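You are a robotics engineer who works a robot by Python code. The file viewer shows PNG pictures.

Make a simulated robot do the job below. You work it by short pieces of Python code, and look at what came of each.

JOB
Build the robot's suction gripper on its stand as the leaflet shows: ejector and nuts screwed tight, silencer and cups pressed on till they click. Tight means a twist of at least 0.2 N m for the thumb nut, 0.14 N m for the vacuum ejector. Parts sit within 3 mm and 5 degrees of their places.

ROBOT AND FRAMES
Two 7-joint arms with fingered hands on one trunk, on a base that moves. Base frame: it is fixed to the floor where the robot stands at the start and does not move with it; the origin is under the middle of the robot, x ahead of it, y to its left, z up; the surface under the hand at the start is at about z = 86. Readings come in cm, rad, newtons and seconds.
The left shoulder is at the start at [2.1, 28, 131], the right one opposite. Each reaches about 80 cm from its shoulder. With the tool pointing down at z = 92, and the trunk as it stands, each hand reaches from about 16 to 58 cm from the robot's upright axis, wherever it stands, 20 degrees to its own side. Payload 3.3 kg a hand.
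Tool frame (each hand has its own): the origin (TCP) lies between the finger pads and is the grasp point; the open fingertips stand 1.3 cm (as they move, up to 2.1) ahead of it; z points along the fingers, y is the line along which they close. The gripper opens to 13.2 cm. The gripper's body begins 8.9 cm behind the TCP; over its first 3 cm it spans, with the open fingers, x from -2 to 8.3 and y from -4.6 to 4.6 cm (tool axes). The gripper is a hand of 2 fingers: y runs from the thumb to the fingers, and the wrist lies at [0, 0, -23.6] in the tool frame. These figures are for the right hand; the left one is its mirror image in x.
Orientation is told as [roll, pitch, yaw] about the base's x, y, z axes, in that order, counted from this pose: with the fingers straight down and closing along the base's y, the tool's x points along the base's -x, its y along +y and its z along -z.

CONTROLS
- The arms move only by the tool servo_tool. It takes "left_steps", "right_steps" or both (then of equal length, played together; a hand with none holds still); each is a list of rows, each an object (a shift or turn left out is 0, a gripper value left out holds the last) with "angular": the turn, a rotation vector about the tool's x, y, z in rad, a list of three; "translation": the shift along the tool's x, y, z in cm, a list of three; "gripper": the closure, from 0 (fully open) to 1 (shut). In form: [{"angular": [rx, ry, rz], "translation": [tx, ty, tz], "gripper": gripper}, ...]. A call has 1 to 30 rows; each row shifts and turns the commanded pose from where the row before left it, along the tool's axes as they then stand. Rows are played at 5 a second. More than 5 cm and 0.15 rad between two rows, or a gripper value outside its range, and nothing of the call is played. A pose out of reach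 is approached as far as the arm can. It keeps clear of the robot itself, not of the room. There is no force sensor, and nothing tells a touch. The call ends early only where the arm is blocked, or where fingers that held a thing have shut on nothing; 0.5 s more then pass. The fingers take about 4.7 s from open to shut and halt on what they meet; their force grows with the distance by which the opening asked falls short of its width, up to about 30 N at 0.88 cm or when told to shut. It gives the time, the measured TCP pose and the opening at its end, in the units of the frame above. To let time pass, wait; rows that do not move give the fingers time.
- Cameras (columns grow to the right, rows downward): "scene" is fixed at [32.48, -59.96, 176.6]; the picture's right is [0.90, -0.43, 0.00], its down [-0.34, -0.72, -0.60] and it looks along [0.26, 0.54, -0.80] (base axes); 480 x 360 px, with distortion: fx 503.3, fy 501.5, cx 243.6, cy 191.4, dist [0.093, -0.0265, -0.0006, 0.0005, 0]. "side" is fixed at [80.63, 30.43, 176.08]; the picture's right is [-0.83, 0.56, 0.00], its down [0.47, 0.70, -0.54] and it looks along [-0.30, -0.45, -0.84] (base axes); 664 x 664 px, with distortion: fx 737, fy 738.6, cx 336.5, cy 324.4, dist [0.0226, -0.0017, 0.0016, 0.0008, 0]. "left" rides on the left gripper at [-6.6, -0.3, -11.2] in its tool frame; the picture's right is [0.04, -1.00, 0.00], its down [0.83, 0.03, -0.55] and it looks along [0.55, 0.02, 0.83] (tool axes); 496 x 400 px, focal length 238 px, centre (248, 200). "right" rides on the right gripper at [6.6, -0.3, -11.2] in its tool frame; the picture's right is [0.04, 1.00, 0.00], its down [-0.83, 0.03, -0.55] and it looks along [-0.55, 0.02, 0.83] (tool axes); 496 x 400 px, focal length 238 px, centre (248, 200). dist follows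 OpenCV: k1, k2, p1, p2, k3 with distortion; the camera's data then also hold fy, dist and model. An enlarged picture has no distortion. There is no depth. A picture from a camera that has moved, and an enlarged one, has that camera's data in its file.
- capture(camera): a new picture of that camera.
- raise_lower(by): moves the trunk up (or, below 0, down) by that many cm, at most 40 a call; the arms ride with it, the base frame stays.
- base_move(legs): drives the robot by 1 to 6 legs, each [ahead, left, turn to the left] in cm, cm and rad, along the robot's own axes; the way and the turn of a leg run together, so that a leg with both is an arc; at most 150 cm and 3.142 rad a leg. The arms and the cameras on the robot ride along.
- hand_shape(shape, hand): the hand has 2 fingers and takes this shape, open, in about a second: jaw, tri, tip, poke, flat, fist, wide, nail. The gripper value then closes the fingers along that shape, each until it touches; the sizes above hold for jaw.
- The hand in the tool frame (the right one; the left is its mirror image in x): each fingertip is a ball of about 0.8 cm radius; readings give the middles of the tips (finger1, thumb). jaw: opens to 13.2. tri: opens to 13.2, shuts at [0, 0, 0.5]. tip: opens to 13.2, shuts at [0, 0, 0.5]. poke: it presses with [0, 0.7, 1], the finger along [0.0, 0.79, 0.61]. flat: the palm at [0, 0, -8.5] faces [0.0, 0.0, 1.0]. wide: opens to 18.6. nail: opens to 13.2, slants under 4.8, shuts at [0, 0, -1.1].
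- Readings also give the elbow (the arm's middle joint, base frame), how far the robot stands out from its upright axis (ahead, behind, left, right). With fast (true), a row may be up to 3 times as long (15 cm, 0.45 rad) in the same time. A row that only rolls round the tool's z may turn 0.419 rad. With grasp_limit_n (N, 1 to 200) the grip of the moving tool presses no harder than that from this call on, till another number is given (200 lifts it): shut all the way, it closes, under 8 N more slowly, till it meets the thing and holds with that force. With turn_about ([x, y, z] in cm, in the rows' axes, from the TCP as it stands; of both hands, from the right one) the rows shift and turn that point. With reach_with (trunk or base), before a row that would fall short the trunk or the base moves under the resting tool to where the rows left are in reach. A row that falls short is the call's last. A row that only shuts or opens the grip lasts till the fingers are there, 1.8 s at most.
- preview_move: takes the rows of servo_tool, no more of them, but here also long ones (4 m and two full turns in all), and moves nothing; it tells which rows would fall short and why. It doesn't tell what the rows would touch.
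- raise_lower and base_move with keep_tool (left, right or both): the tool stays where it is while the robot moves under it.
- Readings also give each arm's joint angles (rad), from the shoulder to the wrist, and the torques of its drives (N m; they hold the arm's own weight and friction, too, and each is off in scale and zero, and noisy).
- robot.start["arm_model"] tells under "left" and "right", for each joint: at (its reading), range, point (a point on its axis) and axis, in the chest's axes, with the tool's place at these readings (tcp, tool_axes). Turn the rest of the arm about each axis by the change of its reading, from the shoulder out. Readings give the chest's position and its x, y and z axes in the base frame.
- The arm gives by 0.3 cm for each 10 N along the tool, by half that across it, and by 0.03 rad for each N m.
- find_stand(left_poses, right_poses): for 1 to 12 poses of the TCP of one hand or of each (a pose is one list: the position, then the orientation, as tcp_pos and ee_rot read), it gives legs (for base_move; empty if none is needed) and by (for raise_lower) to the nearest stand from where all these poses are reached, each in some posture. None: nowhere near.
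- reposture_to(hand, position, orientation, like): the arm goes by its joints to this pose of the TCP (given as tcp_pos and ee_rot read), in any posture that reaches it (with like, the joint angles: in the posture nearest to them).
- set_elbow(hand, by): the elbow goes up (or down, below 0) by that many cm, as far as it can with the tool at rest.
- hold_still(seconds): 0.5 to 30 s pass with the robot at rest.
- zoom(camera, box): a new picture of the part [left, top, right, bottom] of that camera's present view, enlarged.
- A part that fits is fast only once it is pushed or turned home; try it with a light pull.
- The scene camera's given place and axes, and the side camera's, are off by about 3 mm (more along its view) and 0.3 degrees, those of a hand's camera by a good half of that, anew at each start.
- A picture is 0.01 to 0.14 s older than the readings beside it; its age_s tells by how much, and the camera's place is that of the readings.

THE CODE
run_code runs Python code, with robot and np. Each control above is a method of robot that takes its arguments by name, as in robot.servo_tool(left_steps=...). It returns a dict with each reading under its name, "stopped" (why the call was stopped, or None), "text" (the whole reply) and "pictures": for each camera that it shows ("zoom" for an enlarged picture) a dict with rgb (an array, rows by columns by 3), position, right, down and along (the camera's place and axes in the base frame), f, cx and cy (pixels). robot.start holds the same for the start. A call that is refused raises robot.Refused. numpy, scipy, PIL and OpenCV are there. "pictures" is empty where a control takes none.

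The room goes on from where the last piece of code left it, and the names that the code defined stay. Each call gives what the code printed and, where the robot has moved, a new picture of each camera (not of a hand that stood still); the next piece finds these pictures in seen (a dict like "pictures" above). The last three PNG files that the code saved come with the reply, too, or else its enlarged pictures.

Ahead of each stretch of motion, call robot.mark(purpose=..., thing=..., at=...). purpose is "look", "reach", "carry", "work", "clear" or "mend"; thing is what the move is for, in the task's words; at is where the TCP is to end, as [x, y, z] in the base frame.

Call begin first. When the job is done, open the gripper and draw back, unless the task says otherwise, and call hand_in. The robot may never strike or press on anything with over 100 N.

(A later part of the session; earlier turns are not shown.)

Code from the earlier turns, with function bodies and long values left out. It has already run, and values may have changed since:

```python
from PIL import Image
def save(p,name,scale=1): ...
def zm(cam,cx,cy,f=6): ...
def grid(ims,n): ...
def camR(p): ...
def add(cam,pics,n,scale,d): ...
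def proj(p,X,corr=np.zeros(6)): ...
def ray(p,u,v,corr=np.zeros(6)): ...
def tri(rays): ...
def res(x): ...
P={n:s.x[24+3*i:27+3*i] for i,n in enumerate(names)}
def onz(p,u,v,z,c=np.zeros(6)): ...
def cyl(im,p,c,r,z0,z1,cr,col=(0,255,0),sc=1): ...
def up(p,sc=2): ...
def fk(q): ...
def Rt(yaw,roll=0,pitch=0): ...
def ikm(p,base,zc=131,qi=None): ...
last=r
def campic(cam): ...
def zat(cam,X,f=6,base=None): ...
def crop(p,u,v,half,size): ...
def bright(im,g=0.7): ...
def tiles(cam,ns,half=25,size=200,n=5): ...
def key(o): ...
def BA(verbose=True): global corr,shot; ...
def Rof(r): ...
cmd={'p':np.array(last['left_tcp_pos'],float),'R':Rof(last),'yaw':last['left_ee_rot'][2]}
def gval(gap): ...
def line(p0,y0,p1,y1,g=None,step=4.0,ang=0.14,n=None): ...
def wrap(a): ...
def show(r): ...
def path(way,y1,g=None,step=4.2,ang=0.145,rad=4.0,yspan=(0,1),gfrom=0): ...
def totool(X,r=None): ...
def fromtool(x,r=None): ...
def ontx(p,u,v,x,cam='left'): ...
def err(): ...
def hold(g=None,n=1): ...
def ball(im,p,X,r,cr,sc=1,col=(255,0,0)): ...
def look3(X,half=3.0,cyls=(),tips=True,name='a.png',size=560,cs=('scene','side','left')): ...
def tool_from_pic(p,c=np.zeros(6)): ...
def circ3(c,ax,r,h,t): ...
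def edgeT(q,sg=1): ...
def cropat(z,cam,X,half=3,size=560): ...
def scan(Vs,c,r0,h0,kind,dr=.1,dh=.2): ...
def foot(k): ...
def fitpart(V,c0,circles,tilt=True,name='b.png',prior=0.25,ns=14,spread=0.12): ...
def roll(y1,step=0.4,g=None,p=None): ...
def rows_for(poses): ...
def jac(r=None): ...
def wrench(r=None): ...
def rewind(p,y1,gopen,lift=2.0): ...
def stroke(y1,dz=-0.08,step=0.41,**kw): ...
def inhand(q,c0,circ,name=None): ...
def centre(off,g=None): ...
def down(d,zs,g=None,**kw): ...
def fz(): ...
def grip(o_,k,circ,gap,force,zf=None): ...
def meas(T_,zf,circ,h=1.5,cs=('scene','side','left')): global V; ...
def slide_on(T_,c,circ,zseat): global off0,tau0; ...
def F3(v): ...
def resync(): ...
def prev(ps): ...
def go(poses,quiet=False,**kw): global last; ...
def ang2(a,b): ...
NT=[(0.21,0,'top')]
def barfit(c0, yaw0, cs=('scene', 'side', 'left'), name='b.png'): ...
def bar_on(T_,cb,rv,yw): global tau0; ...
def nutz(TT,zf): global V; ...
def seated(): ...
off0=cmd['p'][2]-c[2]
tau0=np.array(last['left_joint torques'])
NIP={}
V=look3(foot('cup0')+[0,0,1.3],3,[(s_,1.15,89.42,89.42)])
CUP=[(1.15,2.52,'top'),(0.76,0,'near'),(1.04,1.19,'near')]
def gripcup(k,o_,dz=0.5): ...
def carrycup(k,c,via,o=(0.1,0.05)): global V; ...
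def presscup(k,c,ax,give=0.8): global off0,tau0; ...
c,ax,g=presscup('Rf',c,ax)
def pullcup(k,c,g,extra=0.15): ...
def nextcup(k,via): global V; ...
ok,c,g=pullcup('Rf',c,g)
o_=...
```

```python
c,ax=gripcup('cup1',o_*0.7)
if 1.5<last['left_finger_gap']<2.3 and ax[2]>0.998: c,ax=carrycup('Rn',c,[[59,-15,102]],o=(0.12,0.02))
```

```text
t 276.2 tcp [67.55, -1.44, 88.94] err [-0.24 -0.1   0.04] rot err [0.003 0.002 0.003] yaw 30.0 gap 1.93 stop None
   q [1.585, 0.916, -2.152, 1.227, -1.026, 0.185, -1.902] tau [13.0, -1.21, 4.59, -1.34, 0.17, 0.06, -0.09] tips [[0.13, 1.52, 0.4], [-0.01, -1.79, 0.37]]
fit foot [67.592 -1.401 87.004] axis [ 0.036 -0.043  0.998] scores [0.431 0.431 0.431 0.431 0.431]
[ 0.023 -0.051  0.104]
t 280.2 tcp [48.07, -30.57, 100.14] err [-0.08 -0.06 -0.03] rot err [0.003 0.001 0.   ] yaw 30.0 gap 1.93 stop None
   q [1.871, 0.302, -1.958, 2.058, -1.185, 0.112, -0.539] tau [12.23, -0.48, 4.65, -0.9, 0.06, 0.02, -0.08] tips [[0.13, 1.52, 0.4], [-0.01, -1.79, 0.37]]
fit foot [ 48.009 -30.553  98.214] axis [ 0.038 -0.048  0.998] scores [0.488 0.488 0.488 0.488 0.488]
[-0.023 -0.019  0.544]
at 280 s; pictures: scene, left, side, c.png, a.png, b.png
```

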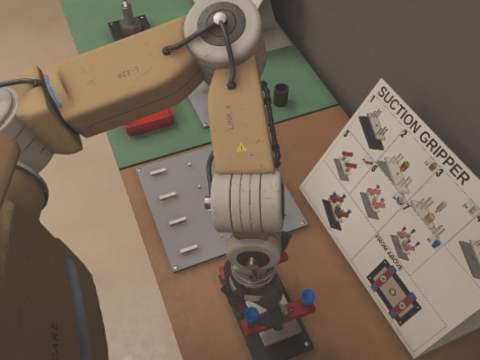

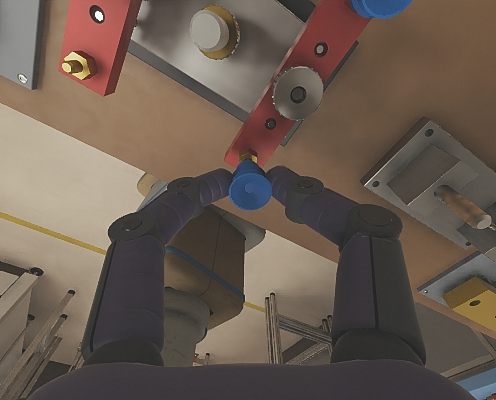

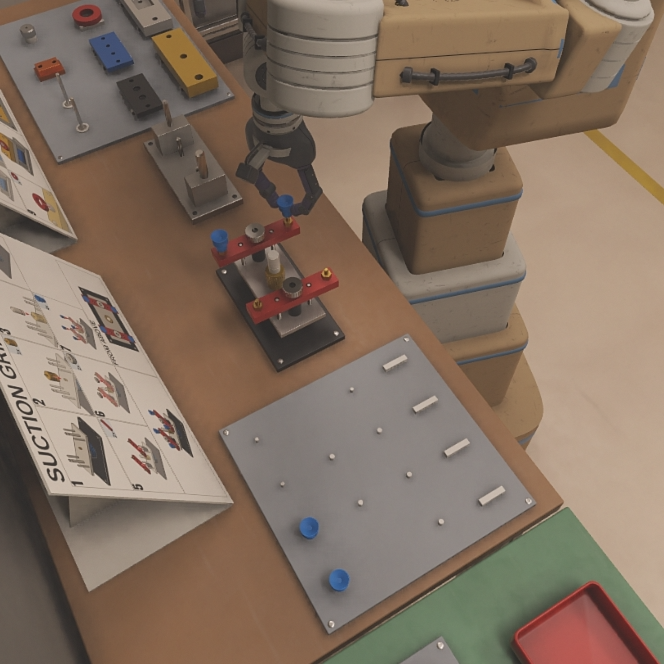

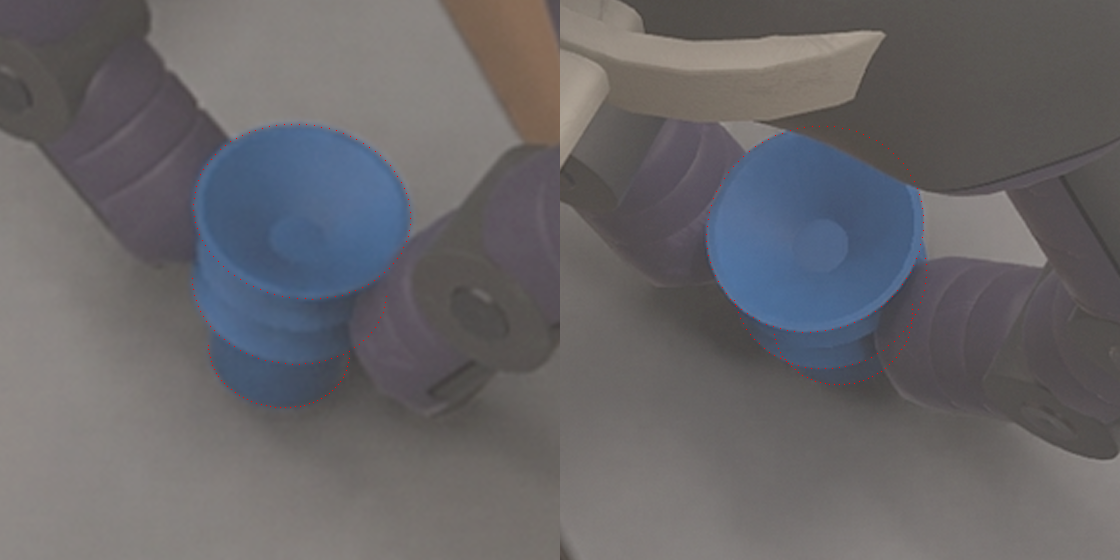

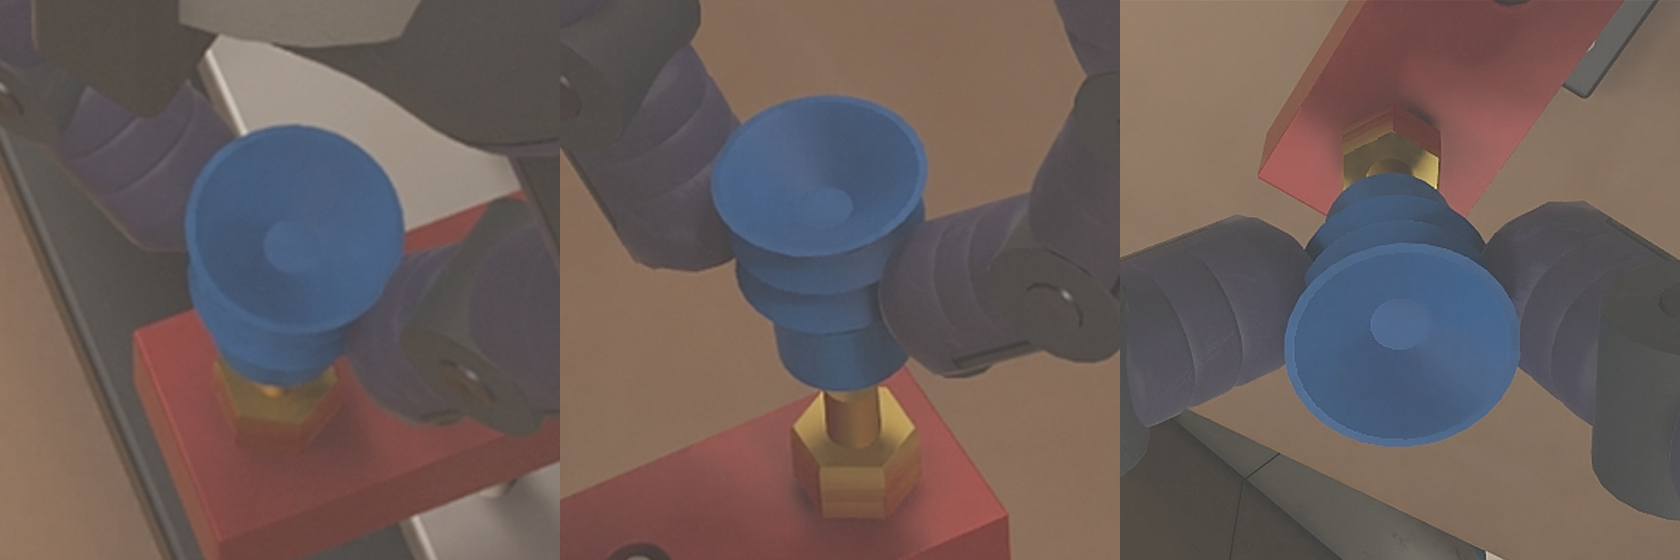

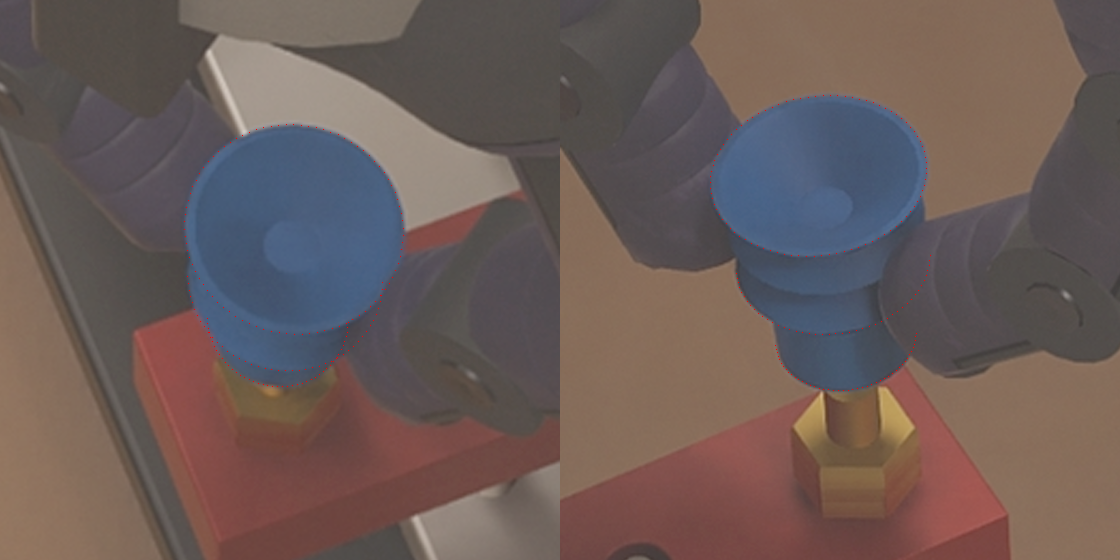

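```python
c,ax,g=presscup('Rn',c,ax)
if c[2]-NIP['Rn'][2]<-0.75 and g>0.6:
    ok,c,g=pullcup('Rn',c,g)
    if ok and fz()[2]>1.5: o_=nextcup('cup2',[[58,-14,102]])
```

```text
t 281.6 tcp [48.05, -30.47, 99.12] err [-0.11  0.01 -0.02] rot err [ 0.006  0.001 -0.001] yaw 30.0 gap 1.93 stop None
   q [1.843, 0.297, -1.972, 2.051, -1.175, 0.08, -0.545] tau [11.49, -0.11, 4.34, -0.12, 0.09, 0.31, -0.04] tips [[0.13, 1.52, 0.4], [-0.03, -1.58, 0.29]]
wrench [-1.35   0.618  0.04 ]
fit foot [ 47.978 -30.514  97.213] axis [ 0.005 -0.037  0.999] scores [0.463 0.463 0.463 0.463 0.463]
rel [-0.053  0.02  -0.457] give 0.023 F [-1.142  0.531 -1.095]
t 283.0 tcp [48.02, -30.61, 98.76] err [-0.17 -0.15  0.73] rot err [ 0.002 -0.004  0.002] yaw 30.0 gap 2.03 stop None
   q [1.829, 0.295, -1.979, 2.04, -1.171, 0.065, -0.553] tau [7.31, -1.77, 1.81, -0.59, 0.52, -0.02, -0.14] tips [[0.13, 1.52, 0.4], [0.0, -1.54, 0.33]]
wrench [-0.779 -1.269 -0.06 ]
fit foot [ 48.011 -30.538  96.857] axis [ 0.001 -0.005  1.   ] scores [0.505 0.505 0.505 0.505 0.505]
rel [-0.021 -0.004 -0.813] give 0.752 F [ -0.443  -1.408 -16.856]
t 283.8 tcp [48.11, -30.55, 98.8] err [-0.08 -0.09 -0.14] rot err [0.004 0.    0.002] yaw 30.0 gap 1.97 stop None
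   q [1.834, 0.297, -1.974, 2.047, -1.175, 0.072, -0.548] tau [13.65, 0.35, 5.6, -0.44, -0.15, 0.35, -0.04] tips [[0.13, 1.52, 0.4], [-0.02, -1.62, 0.33]]
wrench [-1.126  1.382  0.04 ]
fit foot [ 48.012 -30.538  96.86 ] axis [ 0.001 -0.004  1.   ] scores [0.503 0.503 0.503 0.503 0.503]
rel [-0.02  -0.004 -0.81 ] give -0.146 F [-0.931  1.272  6.548]
rose 0.0036535349474320356
t 289.4 tcp [68.02, 5.61, 89.57] err [-0.13  0.02  0.17] rot err [0.005 0.002 0.   ] yaw 30.0 gap 3.57 stop None
   q [1.583, 1.004, -2.18, 1.079, -1.026, 0.271, -2.11] tau [12.16, -0.18, 3.95, -1.42, 0.02, -0.08, -0.08] tips [[-0.04, 2.61, 0.5], [0.0, -2.74, 0.46]]
fit foot [67.901  5.785 86.893] axis [-0.  0.  1.] scores [0.474 0.474 0.474 0.474 0.474]
[0.048 0.044 0.5  ] [67.969  5.77  89.616]
at 289 s; pictures: scene, left, side, d.png, a.png, b.png
```

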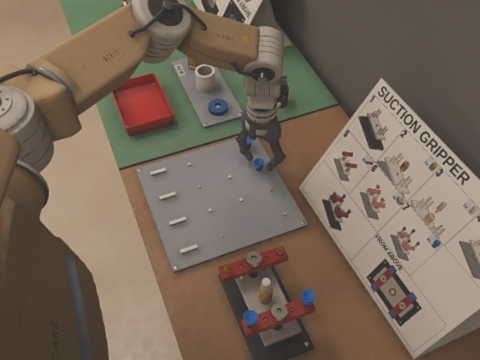

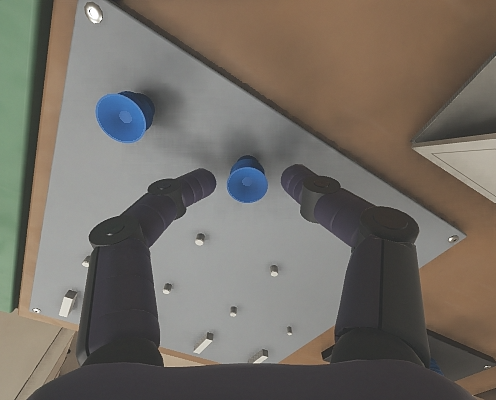

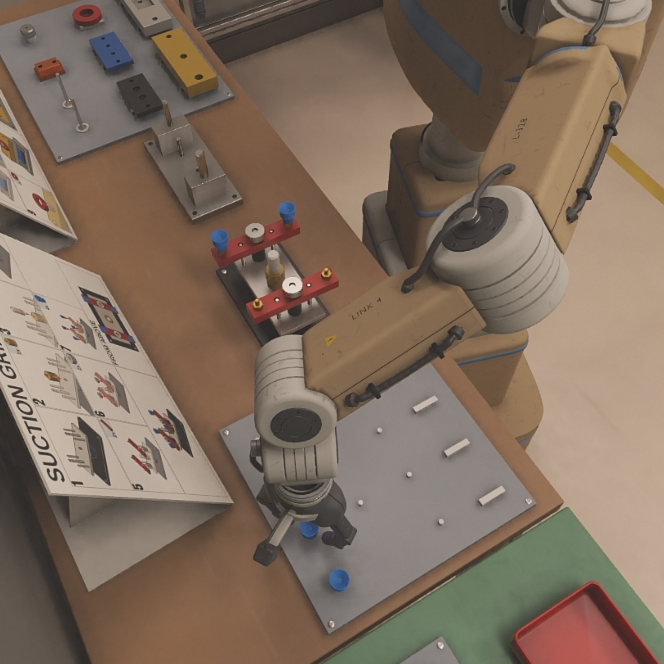

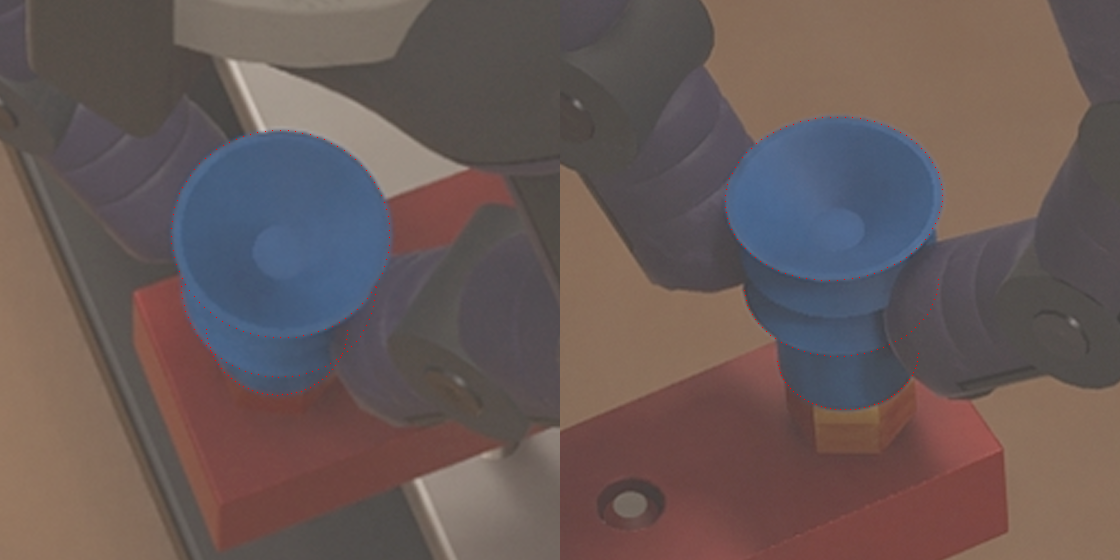

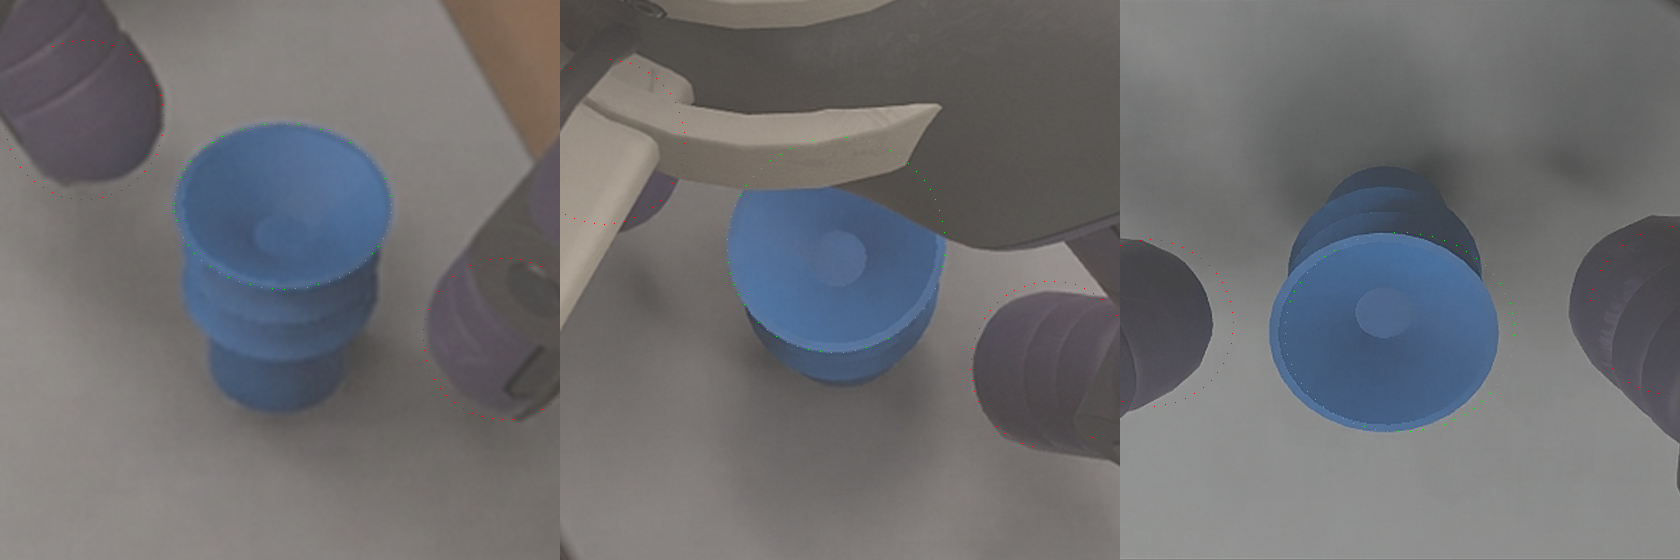

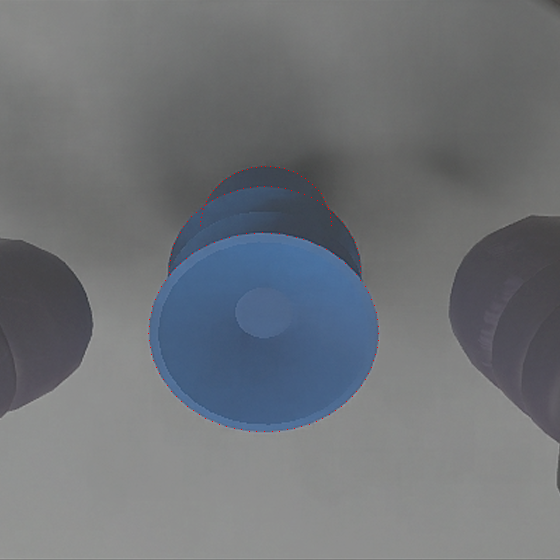

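```python
for k in ('Lf','Ln'):
    Vn=look3(NIP[k],1.2,tips=False,cs=('scene','side'),size=280)
    X=fitpart(Vn,NIP[k],NT+[(0.31,-0.16,'near')],tilt=False,name=None,spread=0.02,ns=3)[0]; print(k,X-NIP[k])
    if np.linalg.norm(X-NIP[k])<0.08: NIP[k]=X
c,ax=gripcup('cup2',np.array([0.02,0.1]),dz=0.55)
if 1.5<last['left_finger_gap']<2.3 and ax[2]>0.997: c,ax=carrycup('Ln',c,[[56,-11,101.3]],o=(0.1,0.02))
```

```text
fit foot [ 58.838 -20.594  97.734] axis [-0.  0.  1.] scores [0.342 0.342 0.342]
Lf [ 0.016 -0.021  0.049]
fit foot [ 48.667 -19.745  97.711] axis [ 0. -0.  1.] scores [0.379 0.379 0.379]
Ln [0.007 0.002 0.026]
t 291.1 tcp [67.89, 5.69, 89.03] err [-0.21  0.04  0.18] rot err [0.003 0.003 0.002] yaw 30.0 gap 2.12 stop None
   q [1.564, 1.0, -2.178, 1.073, -1.009, 0.269, -2.108] tau [11.95, -0.31, 3.68, -1.88, 0.06, -0.15, -0.09] tips [[0.03, 1.48, 0.38], [0.02, -1.69, 0.41]]
fit foot [68.006  5.65  87.025] axis [-0.004 -0.001  1.   ] scores [0.413 0.413 0.413 0.413 0.413]
[0.023 0.005 0.125]
t 294.2 tcp [48.48, -19.69, 100.24] err [-0.29  0.04  0.1 ] rot err [0.004 0.001 0.002] yaw 30.0 gap 2.07 stop None
   q [1.899, 0.681, -2.0, 2.332, -1.244, 0.03, -0.66] tau [11.39, -1.54, 4.89, -0.19, 0.14, -0.06, -0.14] tips [[0.03, 1.48, 0.38], [0.02, -1.69, 0.41]]
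fit foot [ 48.6   -19.82   98.262] axis [ 0.004 -0.016  1.   ] scores [0.496 0.496 0.496 0.496 0.496]
[-0.067 -0.075  0.551]
at 294 s; pictures: scene, left, side, c.png, a.png, b.png
```

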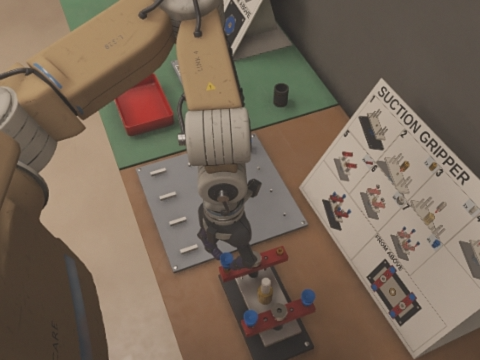

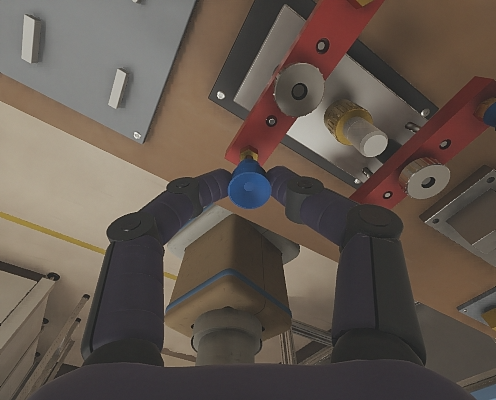

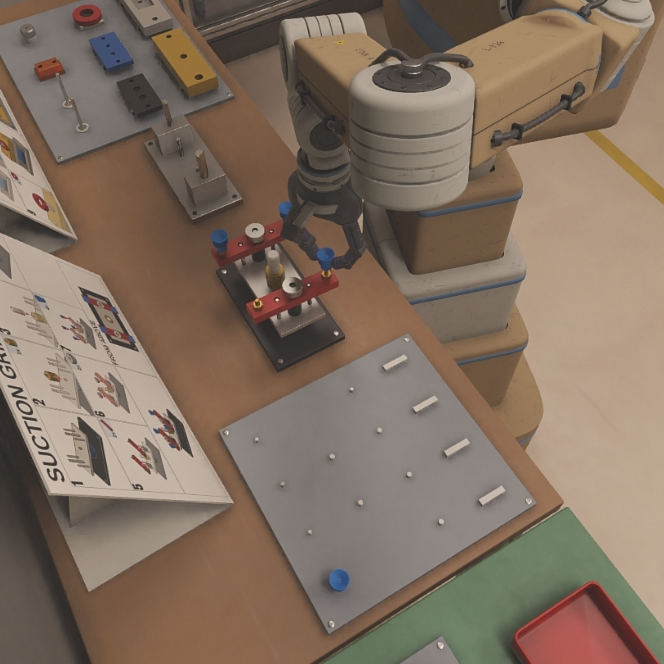

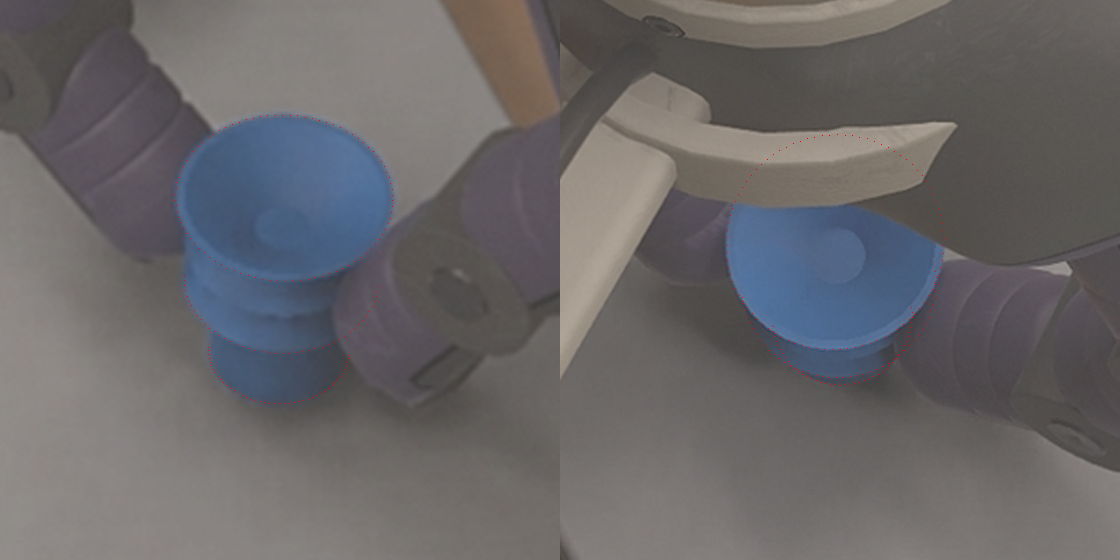

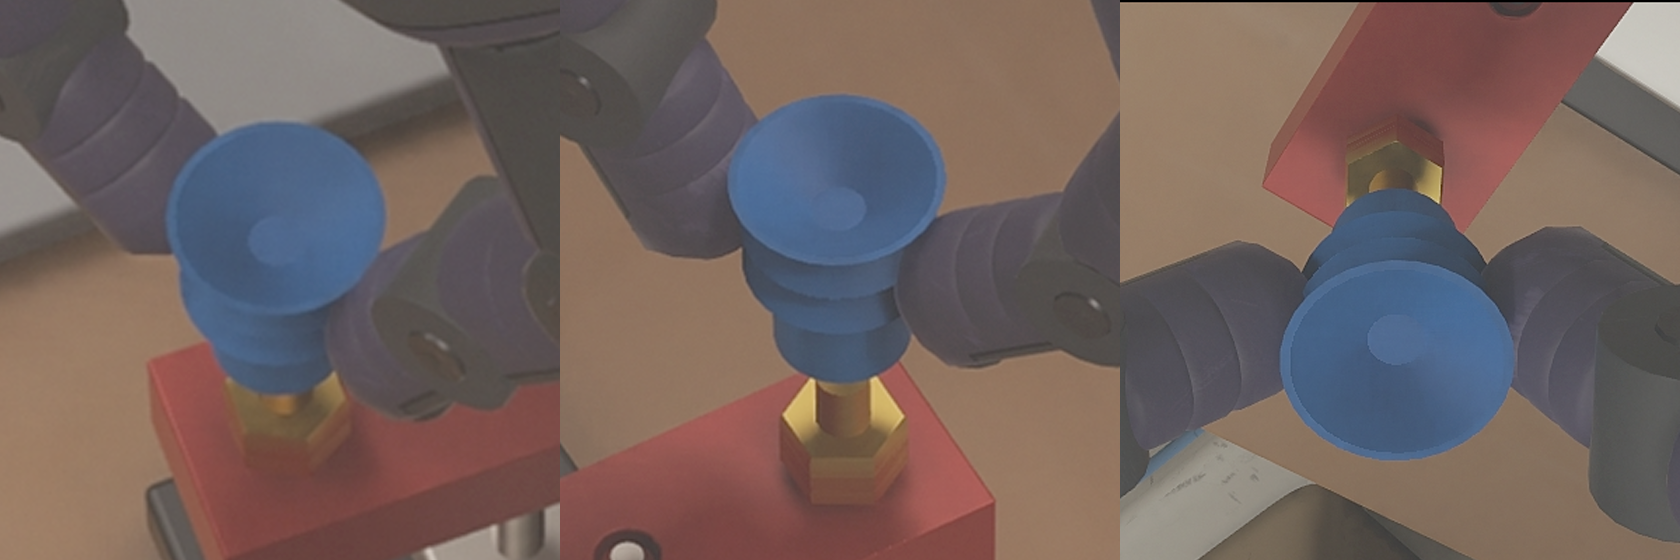

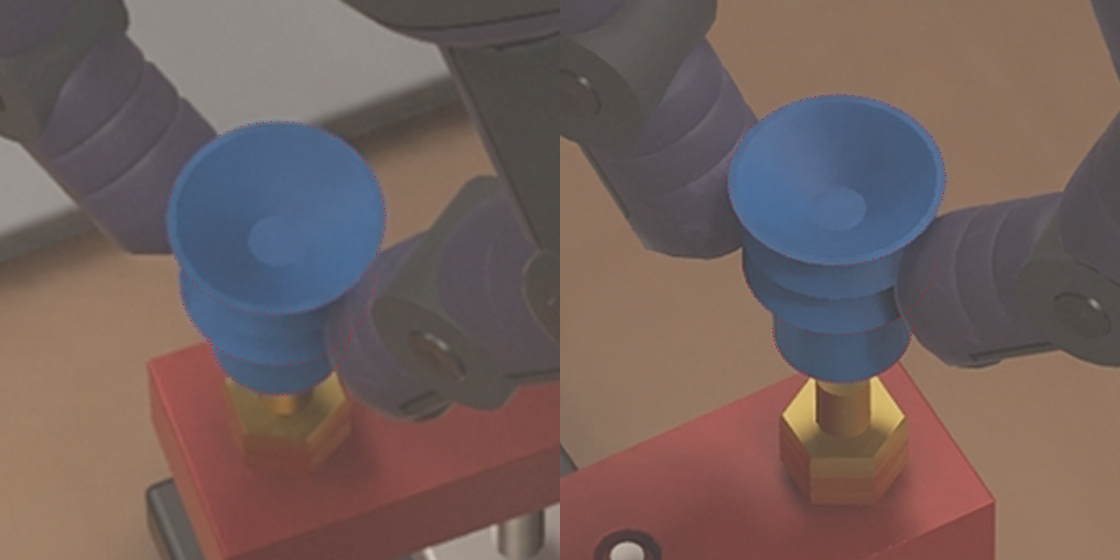

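```python
c,ax,g=presscup('Ln',c,ax)
if c[2]-NIP['Ln'][2]<-0.75 and g>0.6:
    ok,c,g=pullcup('Ln',c,g)
    if ok and fz()[2]>1.5: o_=nextcup('cup3',[[56,-9,101.5]])
```

```text
t 295.4 tcp [48.58, -19.82, 99.22] err [-0.25 -0.18  0.12] rot err [0.004 0.003 0.002] yaw 30.0 gap 1.99 stop None
   q [1.878, 0.674, -2.035, 2.314, -1.216, -0.007, -0.677] tau [11.26, -1.99, 3.97, -0.68, 0.12, -0.03, -0.04] tips [[0.03, 1.48, 0.38], [-0.04, -1.61, 0.35]]
wrench [-0.109 -0.167  0.04 ]
fit foot [ 48.641 -19.749  97.236] axis [ 0.005 -0.014  1.   ] scores [0.491 0.491 0.491 0.491 0.491]
rel [-0.026 -0.004 -0.475] give 0.005 F [-0.026  0.109 -2.579]
t 296.7 tcp [48.63, -19.78, 98.75] err [-0.22 -0.15  0.74] rot err [ 0.002 -0.003  0.001] yaw 30.0 gap 2.12 stop None
   q [1.859, 0.675, -2.04, 2.304, -1.211, -0.03, -0.691] tau [7.1, -1.62, 1.69, -0.24, 0.21, -0.12, -0.08] tips [[0.06, 1.5, 0.33], [0.02, -1.48, 0.32]]
wrench [ 0.147 -0.576 -0.   ]
fit foot [ 48.658 -19.749  96.867] axis [-0.    -0.002  1.   ] scores [0.511 0.511 0.511 0.511 0.511]
rel [-0.009 -0.004 -0.843] give 0.722 F [  0.288  -0.321 -17.547]
t 297.6 tcp [48.5, -19.78, 98.83] err [-0.35 -0.15 -0.06] rot err [ 0.001 -0.     0.001] yaw 30.0 gap 2.06 stop None
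   q [1.866, 0.677, -2.037, 2.314, -1.216, -0.023, -0.682] tau [11.7, -0.51, 4.43, 0.09, -0.68, 0.33, -0.04] tips [[-0.06, 1.39, 0.46], [0.08, -1.62, 0.31]]
wrench [-0.602  2.812  0.04 ]
fit foot [ 48.658 -19.748  96.873] axis [-0.    -0.001  1.   ] scores [0.512 0.512 0.512 0.512 0.512]
rel [-0.009 -0.003 -0.838] give -0.144 F [-0.588  3.083  3.438]
rose 0.005749869499140914
t 302.9 tcp [68.41, 12.63, 89.56] err [-0.16  0.05  0.16] rot err [0.003 0.002 0.001] yaw 30.0 gap 3.57 stop None
   q [1.485, 0.995, -2.169, 0.749, -1.035, 0.433, -2.37] tau [12.24, 0.86, 2.85, -1.77, 0.19, -0.06, -0.01] tips [[0.05, 2.59, 0.51], [0.01, -2.76, 0.48]]
fit foot [68.296 12.576 86.854] axis [-0. -0.  1.] scores [0.468 0.468 0.468 0.468 0.468]
[0.014 0.024 0.5  ] [68.347 12.573 89.419]
at 303 s; pictures: scene, left, side, d.png, a.png, b.png
```

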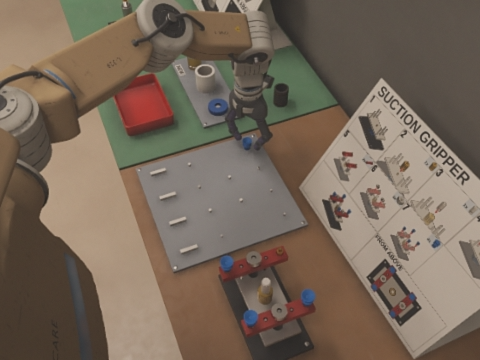

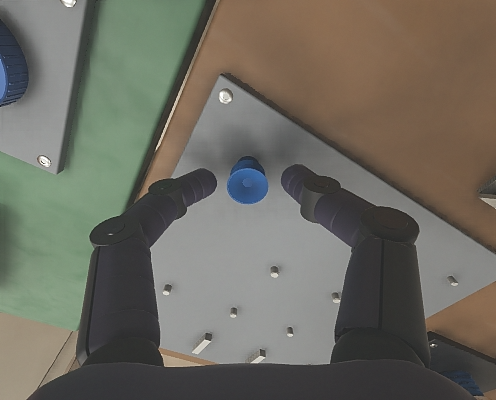

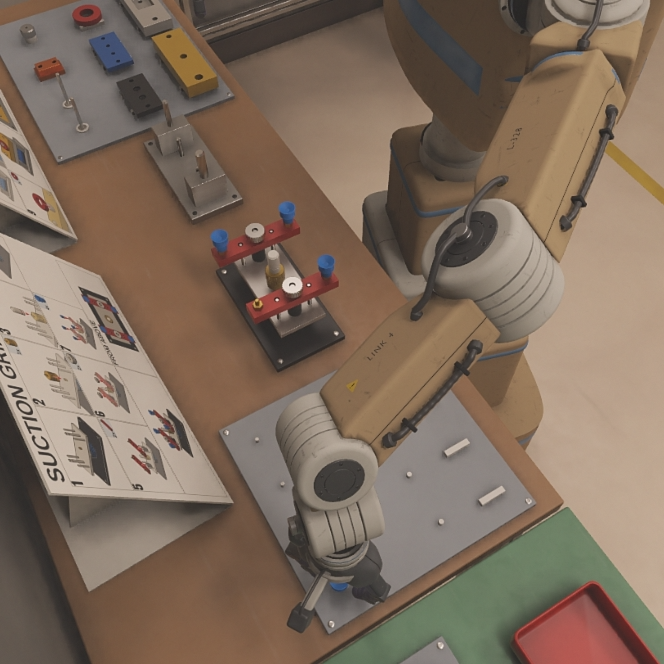

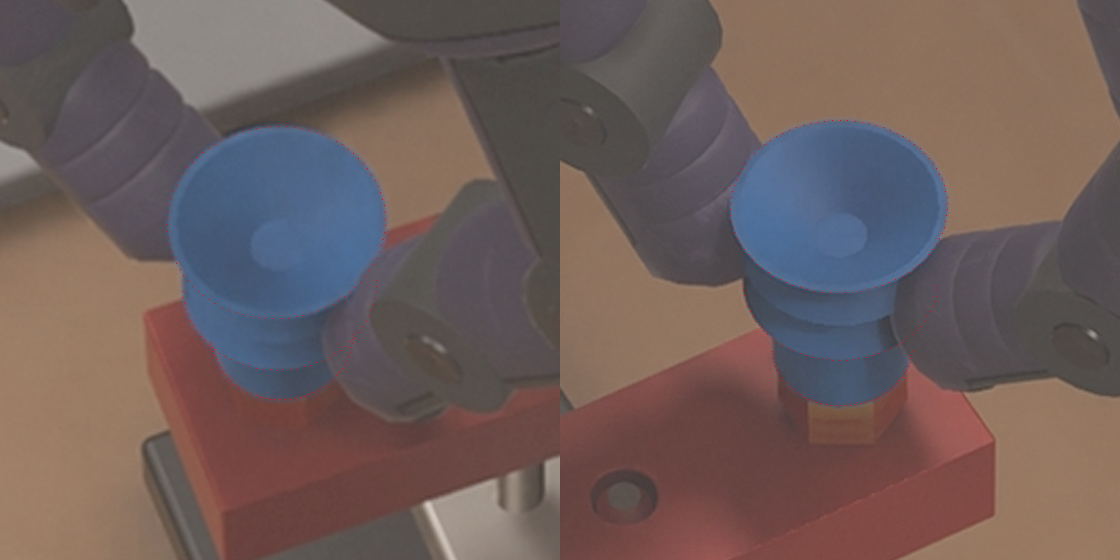

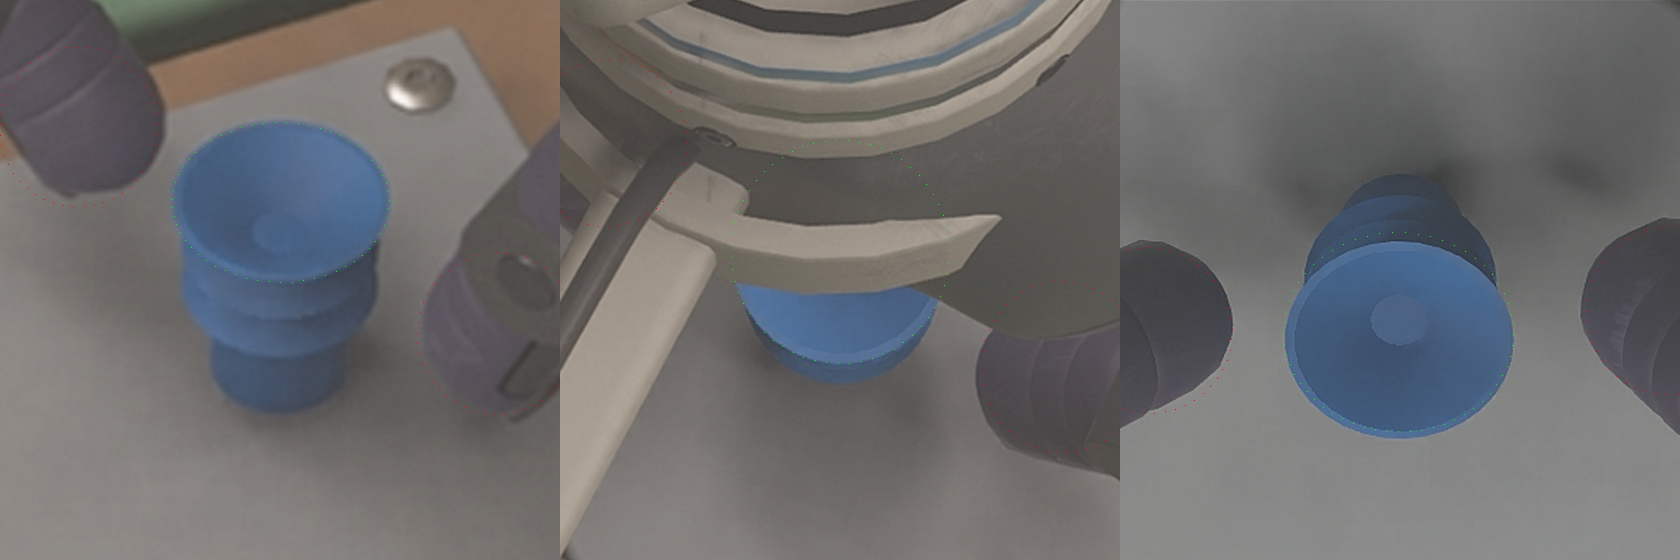

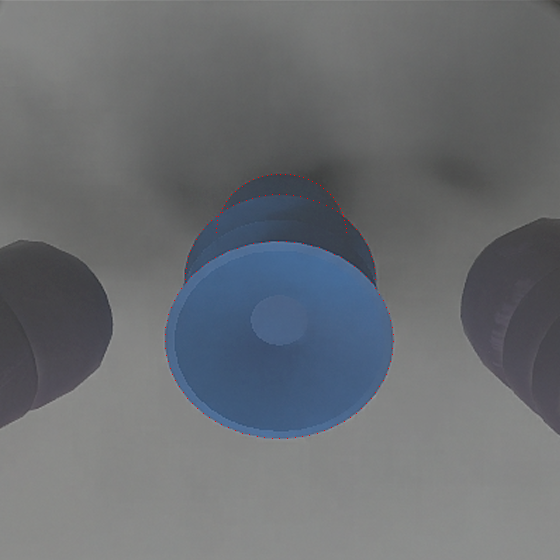

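```python
c,ax=gripcup('cup3',np.array([0.01,0.08]),dz=0.52)
if 1.5<last['left_finger_gap']<2.3 and ax[2]>0.997: c,ax=carrycup('Lf',np.r_[c[:2],87.02],[[61,-12,101.3]],o=(0.16,0.05))
```

```text
t 305.4 tcp [68.32, 12.63, 88.99] err [-0.21  0.01  0.11] rot err [ 0.004 -0.     0.001] yaw 30.0 gap 1.77 stop None
   q [1.47, 0.993, -2.164, 0.75, -1.021, 0.429, -2.363] tau [11.68, 1.0, 2.55, -2.19, -0.21, 0.2, -0.03] tips [[-0.02, 1.58, 0.36], [-0.01, -1.54, 0.51]]
fit foot [68.34  12.618 87.119] axis [-0.038  0.     0.999] scores [0.384 0.384 0.384 0.384 0.384]
[-0.058 -0.014  0.219]
t 309.3 tcp [58.71, -20.69, 100.24] err [-0.29 -0.15  0.05] rot err [0.003 0.002 0.001] yaw 30.0 gap 1.77 stop None
   q [1.909, 0.639, -2.091, 1.852, -1.199, 0.166, -1.087] tau [12.52, -1.45, 4.78, -1.66, 0.08, 0.06, -0.13] tips [[-0.02, 1.58, 0.36], [-0.01, -1.54, 0.51]]
fit foot [ 58.592 -20.605  98.409] axis [-0.013  0.006  1.   ] scores [0.481 0.481 0.481 0.481 0.481]
[-0.246 -0.01   0.675]
at 309 s; pictures: scene, left, side, c.png, a.png, b.png
```

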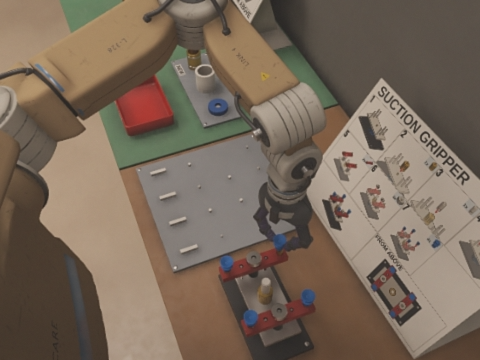

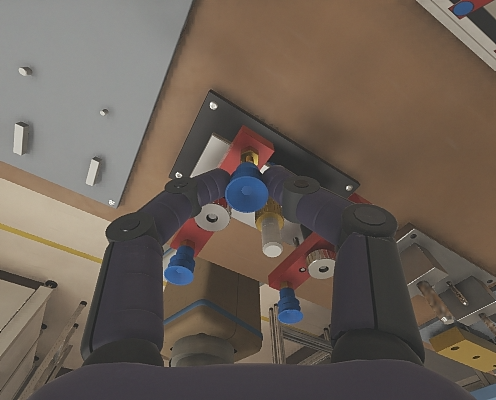

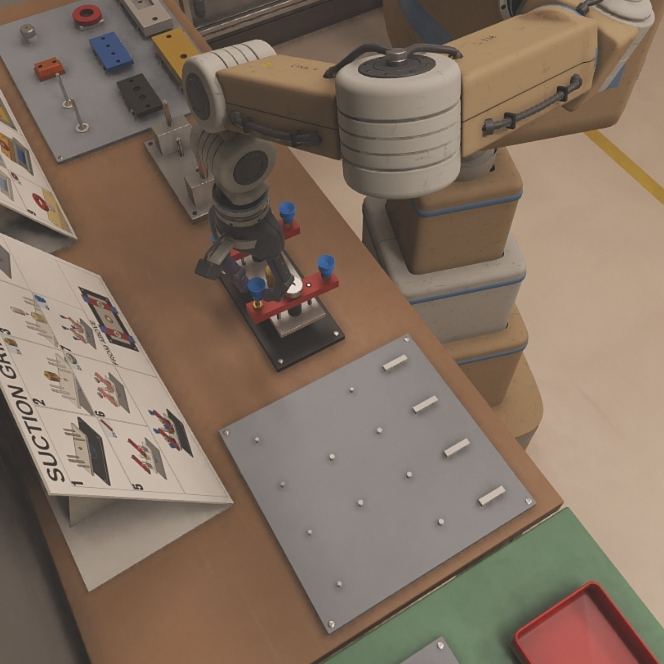

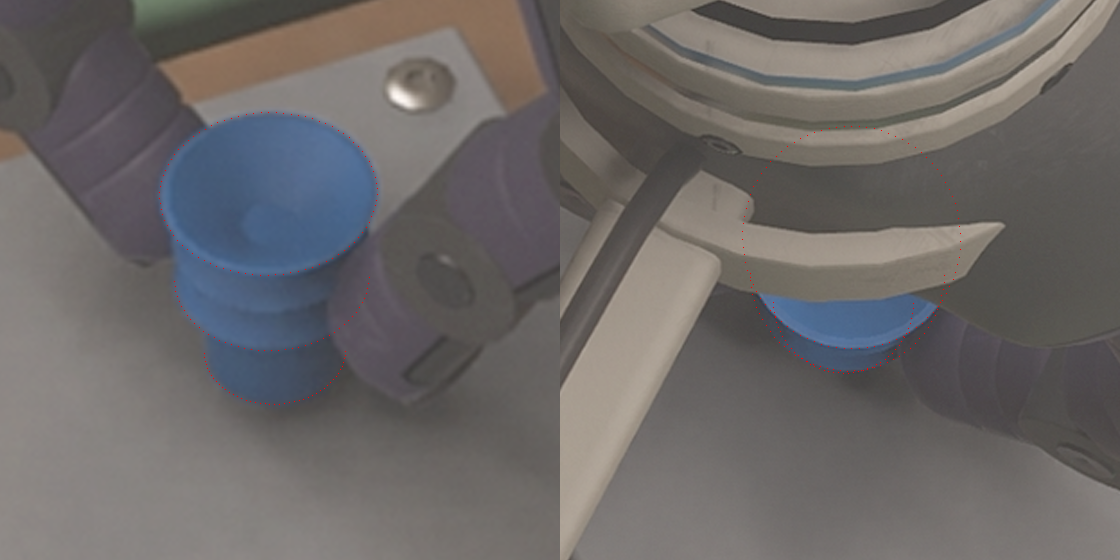

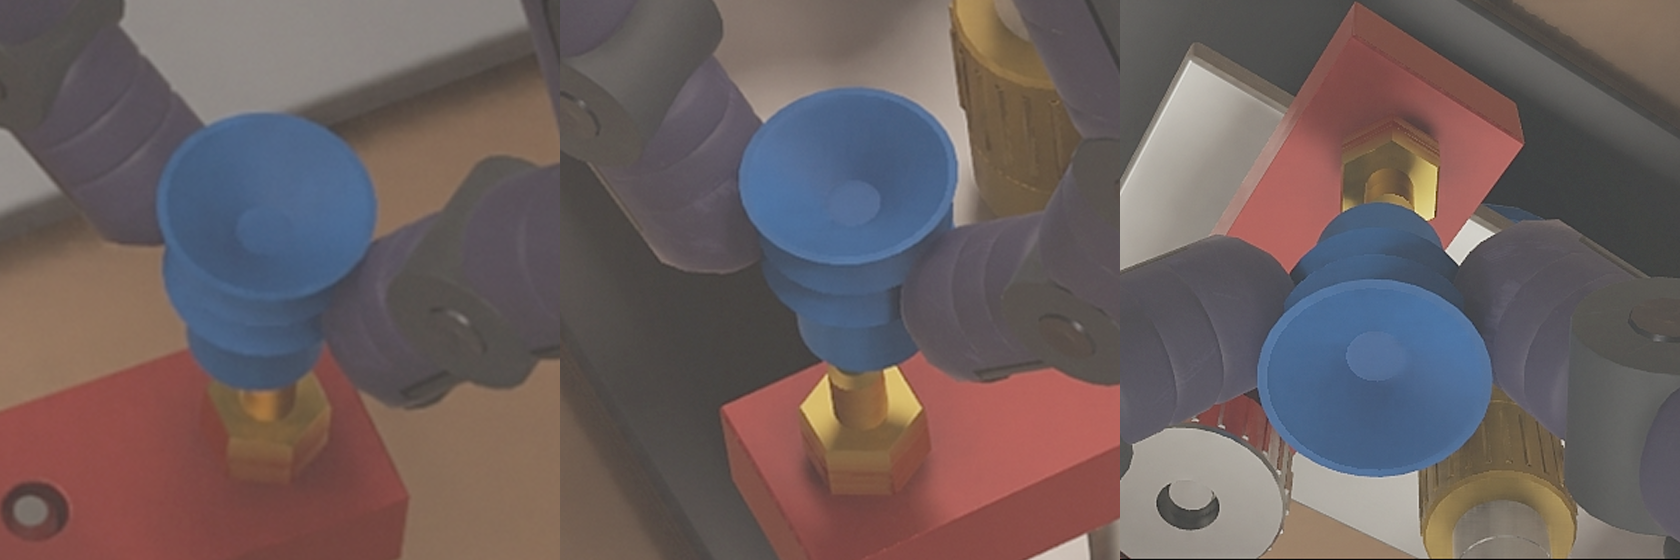

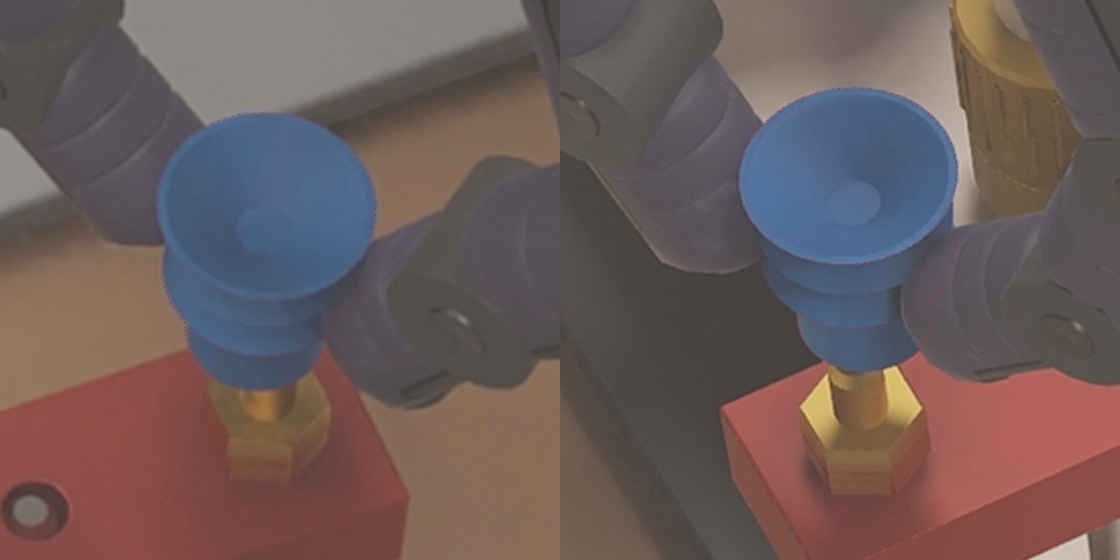

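```python
NIP['Lf']=np.array([58.825,-20.585,97.68])
c,ax,g=presscup('Lf',c,ax)
ok=False
if c[2]<96.93 and g>0.6: ok,c,g=pullcup('Lf',c,g)
print(ok)
```

```text
t 310.6 tcp [59.03, -20.46, 99.0] err [-0.21  0.07  0.02] rot err [ 0.004  0.002 -0.001] yaw 30.0 gap 1.87 stop None
   q [1.876, 0.63, -2.1, 1.824, -1.178, 0.147, -1.105] tau [12.96, -2.26, 5.12, -1.03, 0.16, -0.1, -0.1] tips [[-0.02, 1.58, 0.36], [-0.02, -1.37, 0.28]]
wrench [ 0.272 -0.304 -0.02 ]
fit foot [ 58.871 -20.606  97.25 ] axis [-0.017  0.026  1.   ] scores [0.484 0.484 0.484 0.484 0.484]
rel [ 0.046 -0.021 -0.43 ] give 0.05 F [ 0.589 -0.259  0.461]
t 311.8 tcp [59.11, -20.56, 98.55] err [-0.11 -0.03  0.7 ] rot err [ 0.006 -0.001  0.001] yaw 30.0 gap 1.9 stop None
   q [1.859, 0.623, -2.103, 1.805, -1.171, 0.138, -1.115] tau [7.82, -1.98, 2.71, -1.53, 0.85, -0.59, -0.07] tips [[-0.02, 1.72, 0.37], [-0.01, -1.27, 0.39]]
wrench [ 2.498 -2.432  0.01 ]
fit foot [ 58.84  -20.603  96.872] axis [-0.004  0.013  1.   ] scores [0.508 0.508 0.508 0.508 0.508]
rel [ 0.015 -0.018 -0.808] give 0.757 F [  2.928  -2.279 -15.737]
t 312.6 tcp [59.05, -20.68, 98.73] err [-0.17 -0.15 -0.03] rot err [ 0.004  0.003 -0.001] yaw 30.0 gap 1.9 stop None
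   q [1.866, 0.628, -2.1, 1.817, -1.176, 0.14, -1.11] tau [14.88, -0.92, 5.63, -1.38, -0.42, -0.28, -0.11] tips [[0.0, 1.64, 0.41], [0.0, -1.4, 0.35]]
wrench [ 0.915  1.648 -0.03 ]
fit foot [ 58.837 -20.59   96.886] axis [-0.006  0.014  1.   ] scores [0.518 0.518 0.518 0.518 0.518]
rel [ 0.012 -0.005 -0.794] give -0.137 F [1.222 1.681 5.95 ]
rose 0.013486704171853603
True
at 313 s; pictures: scene, left, side, a.png, b.png, d.png
```

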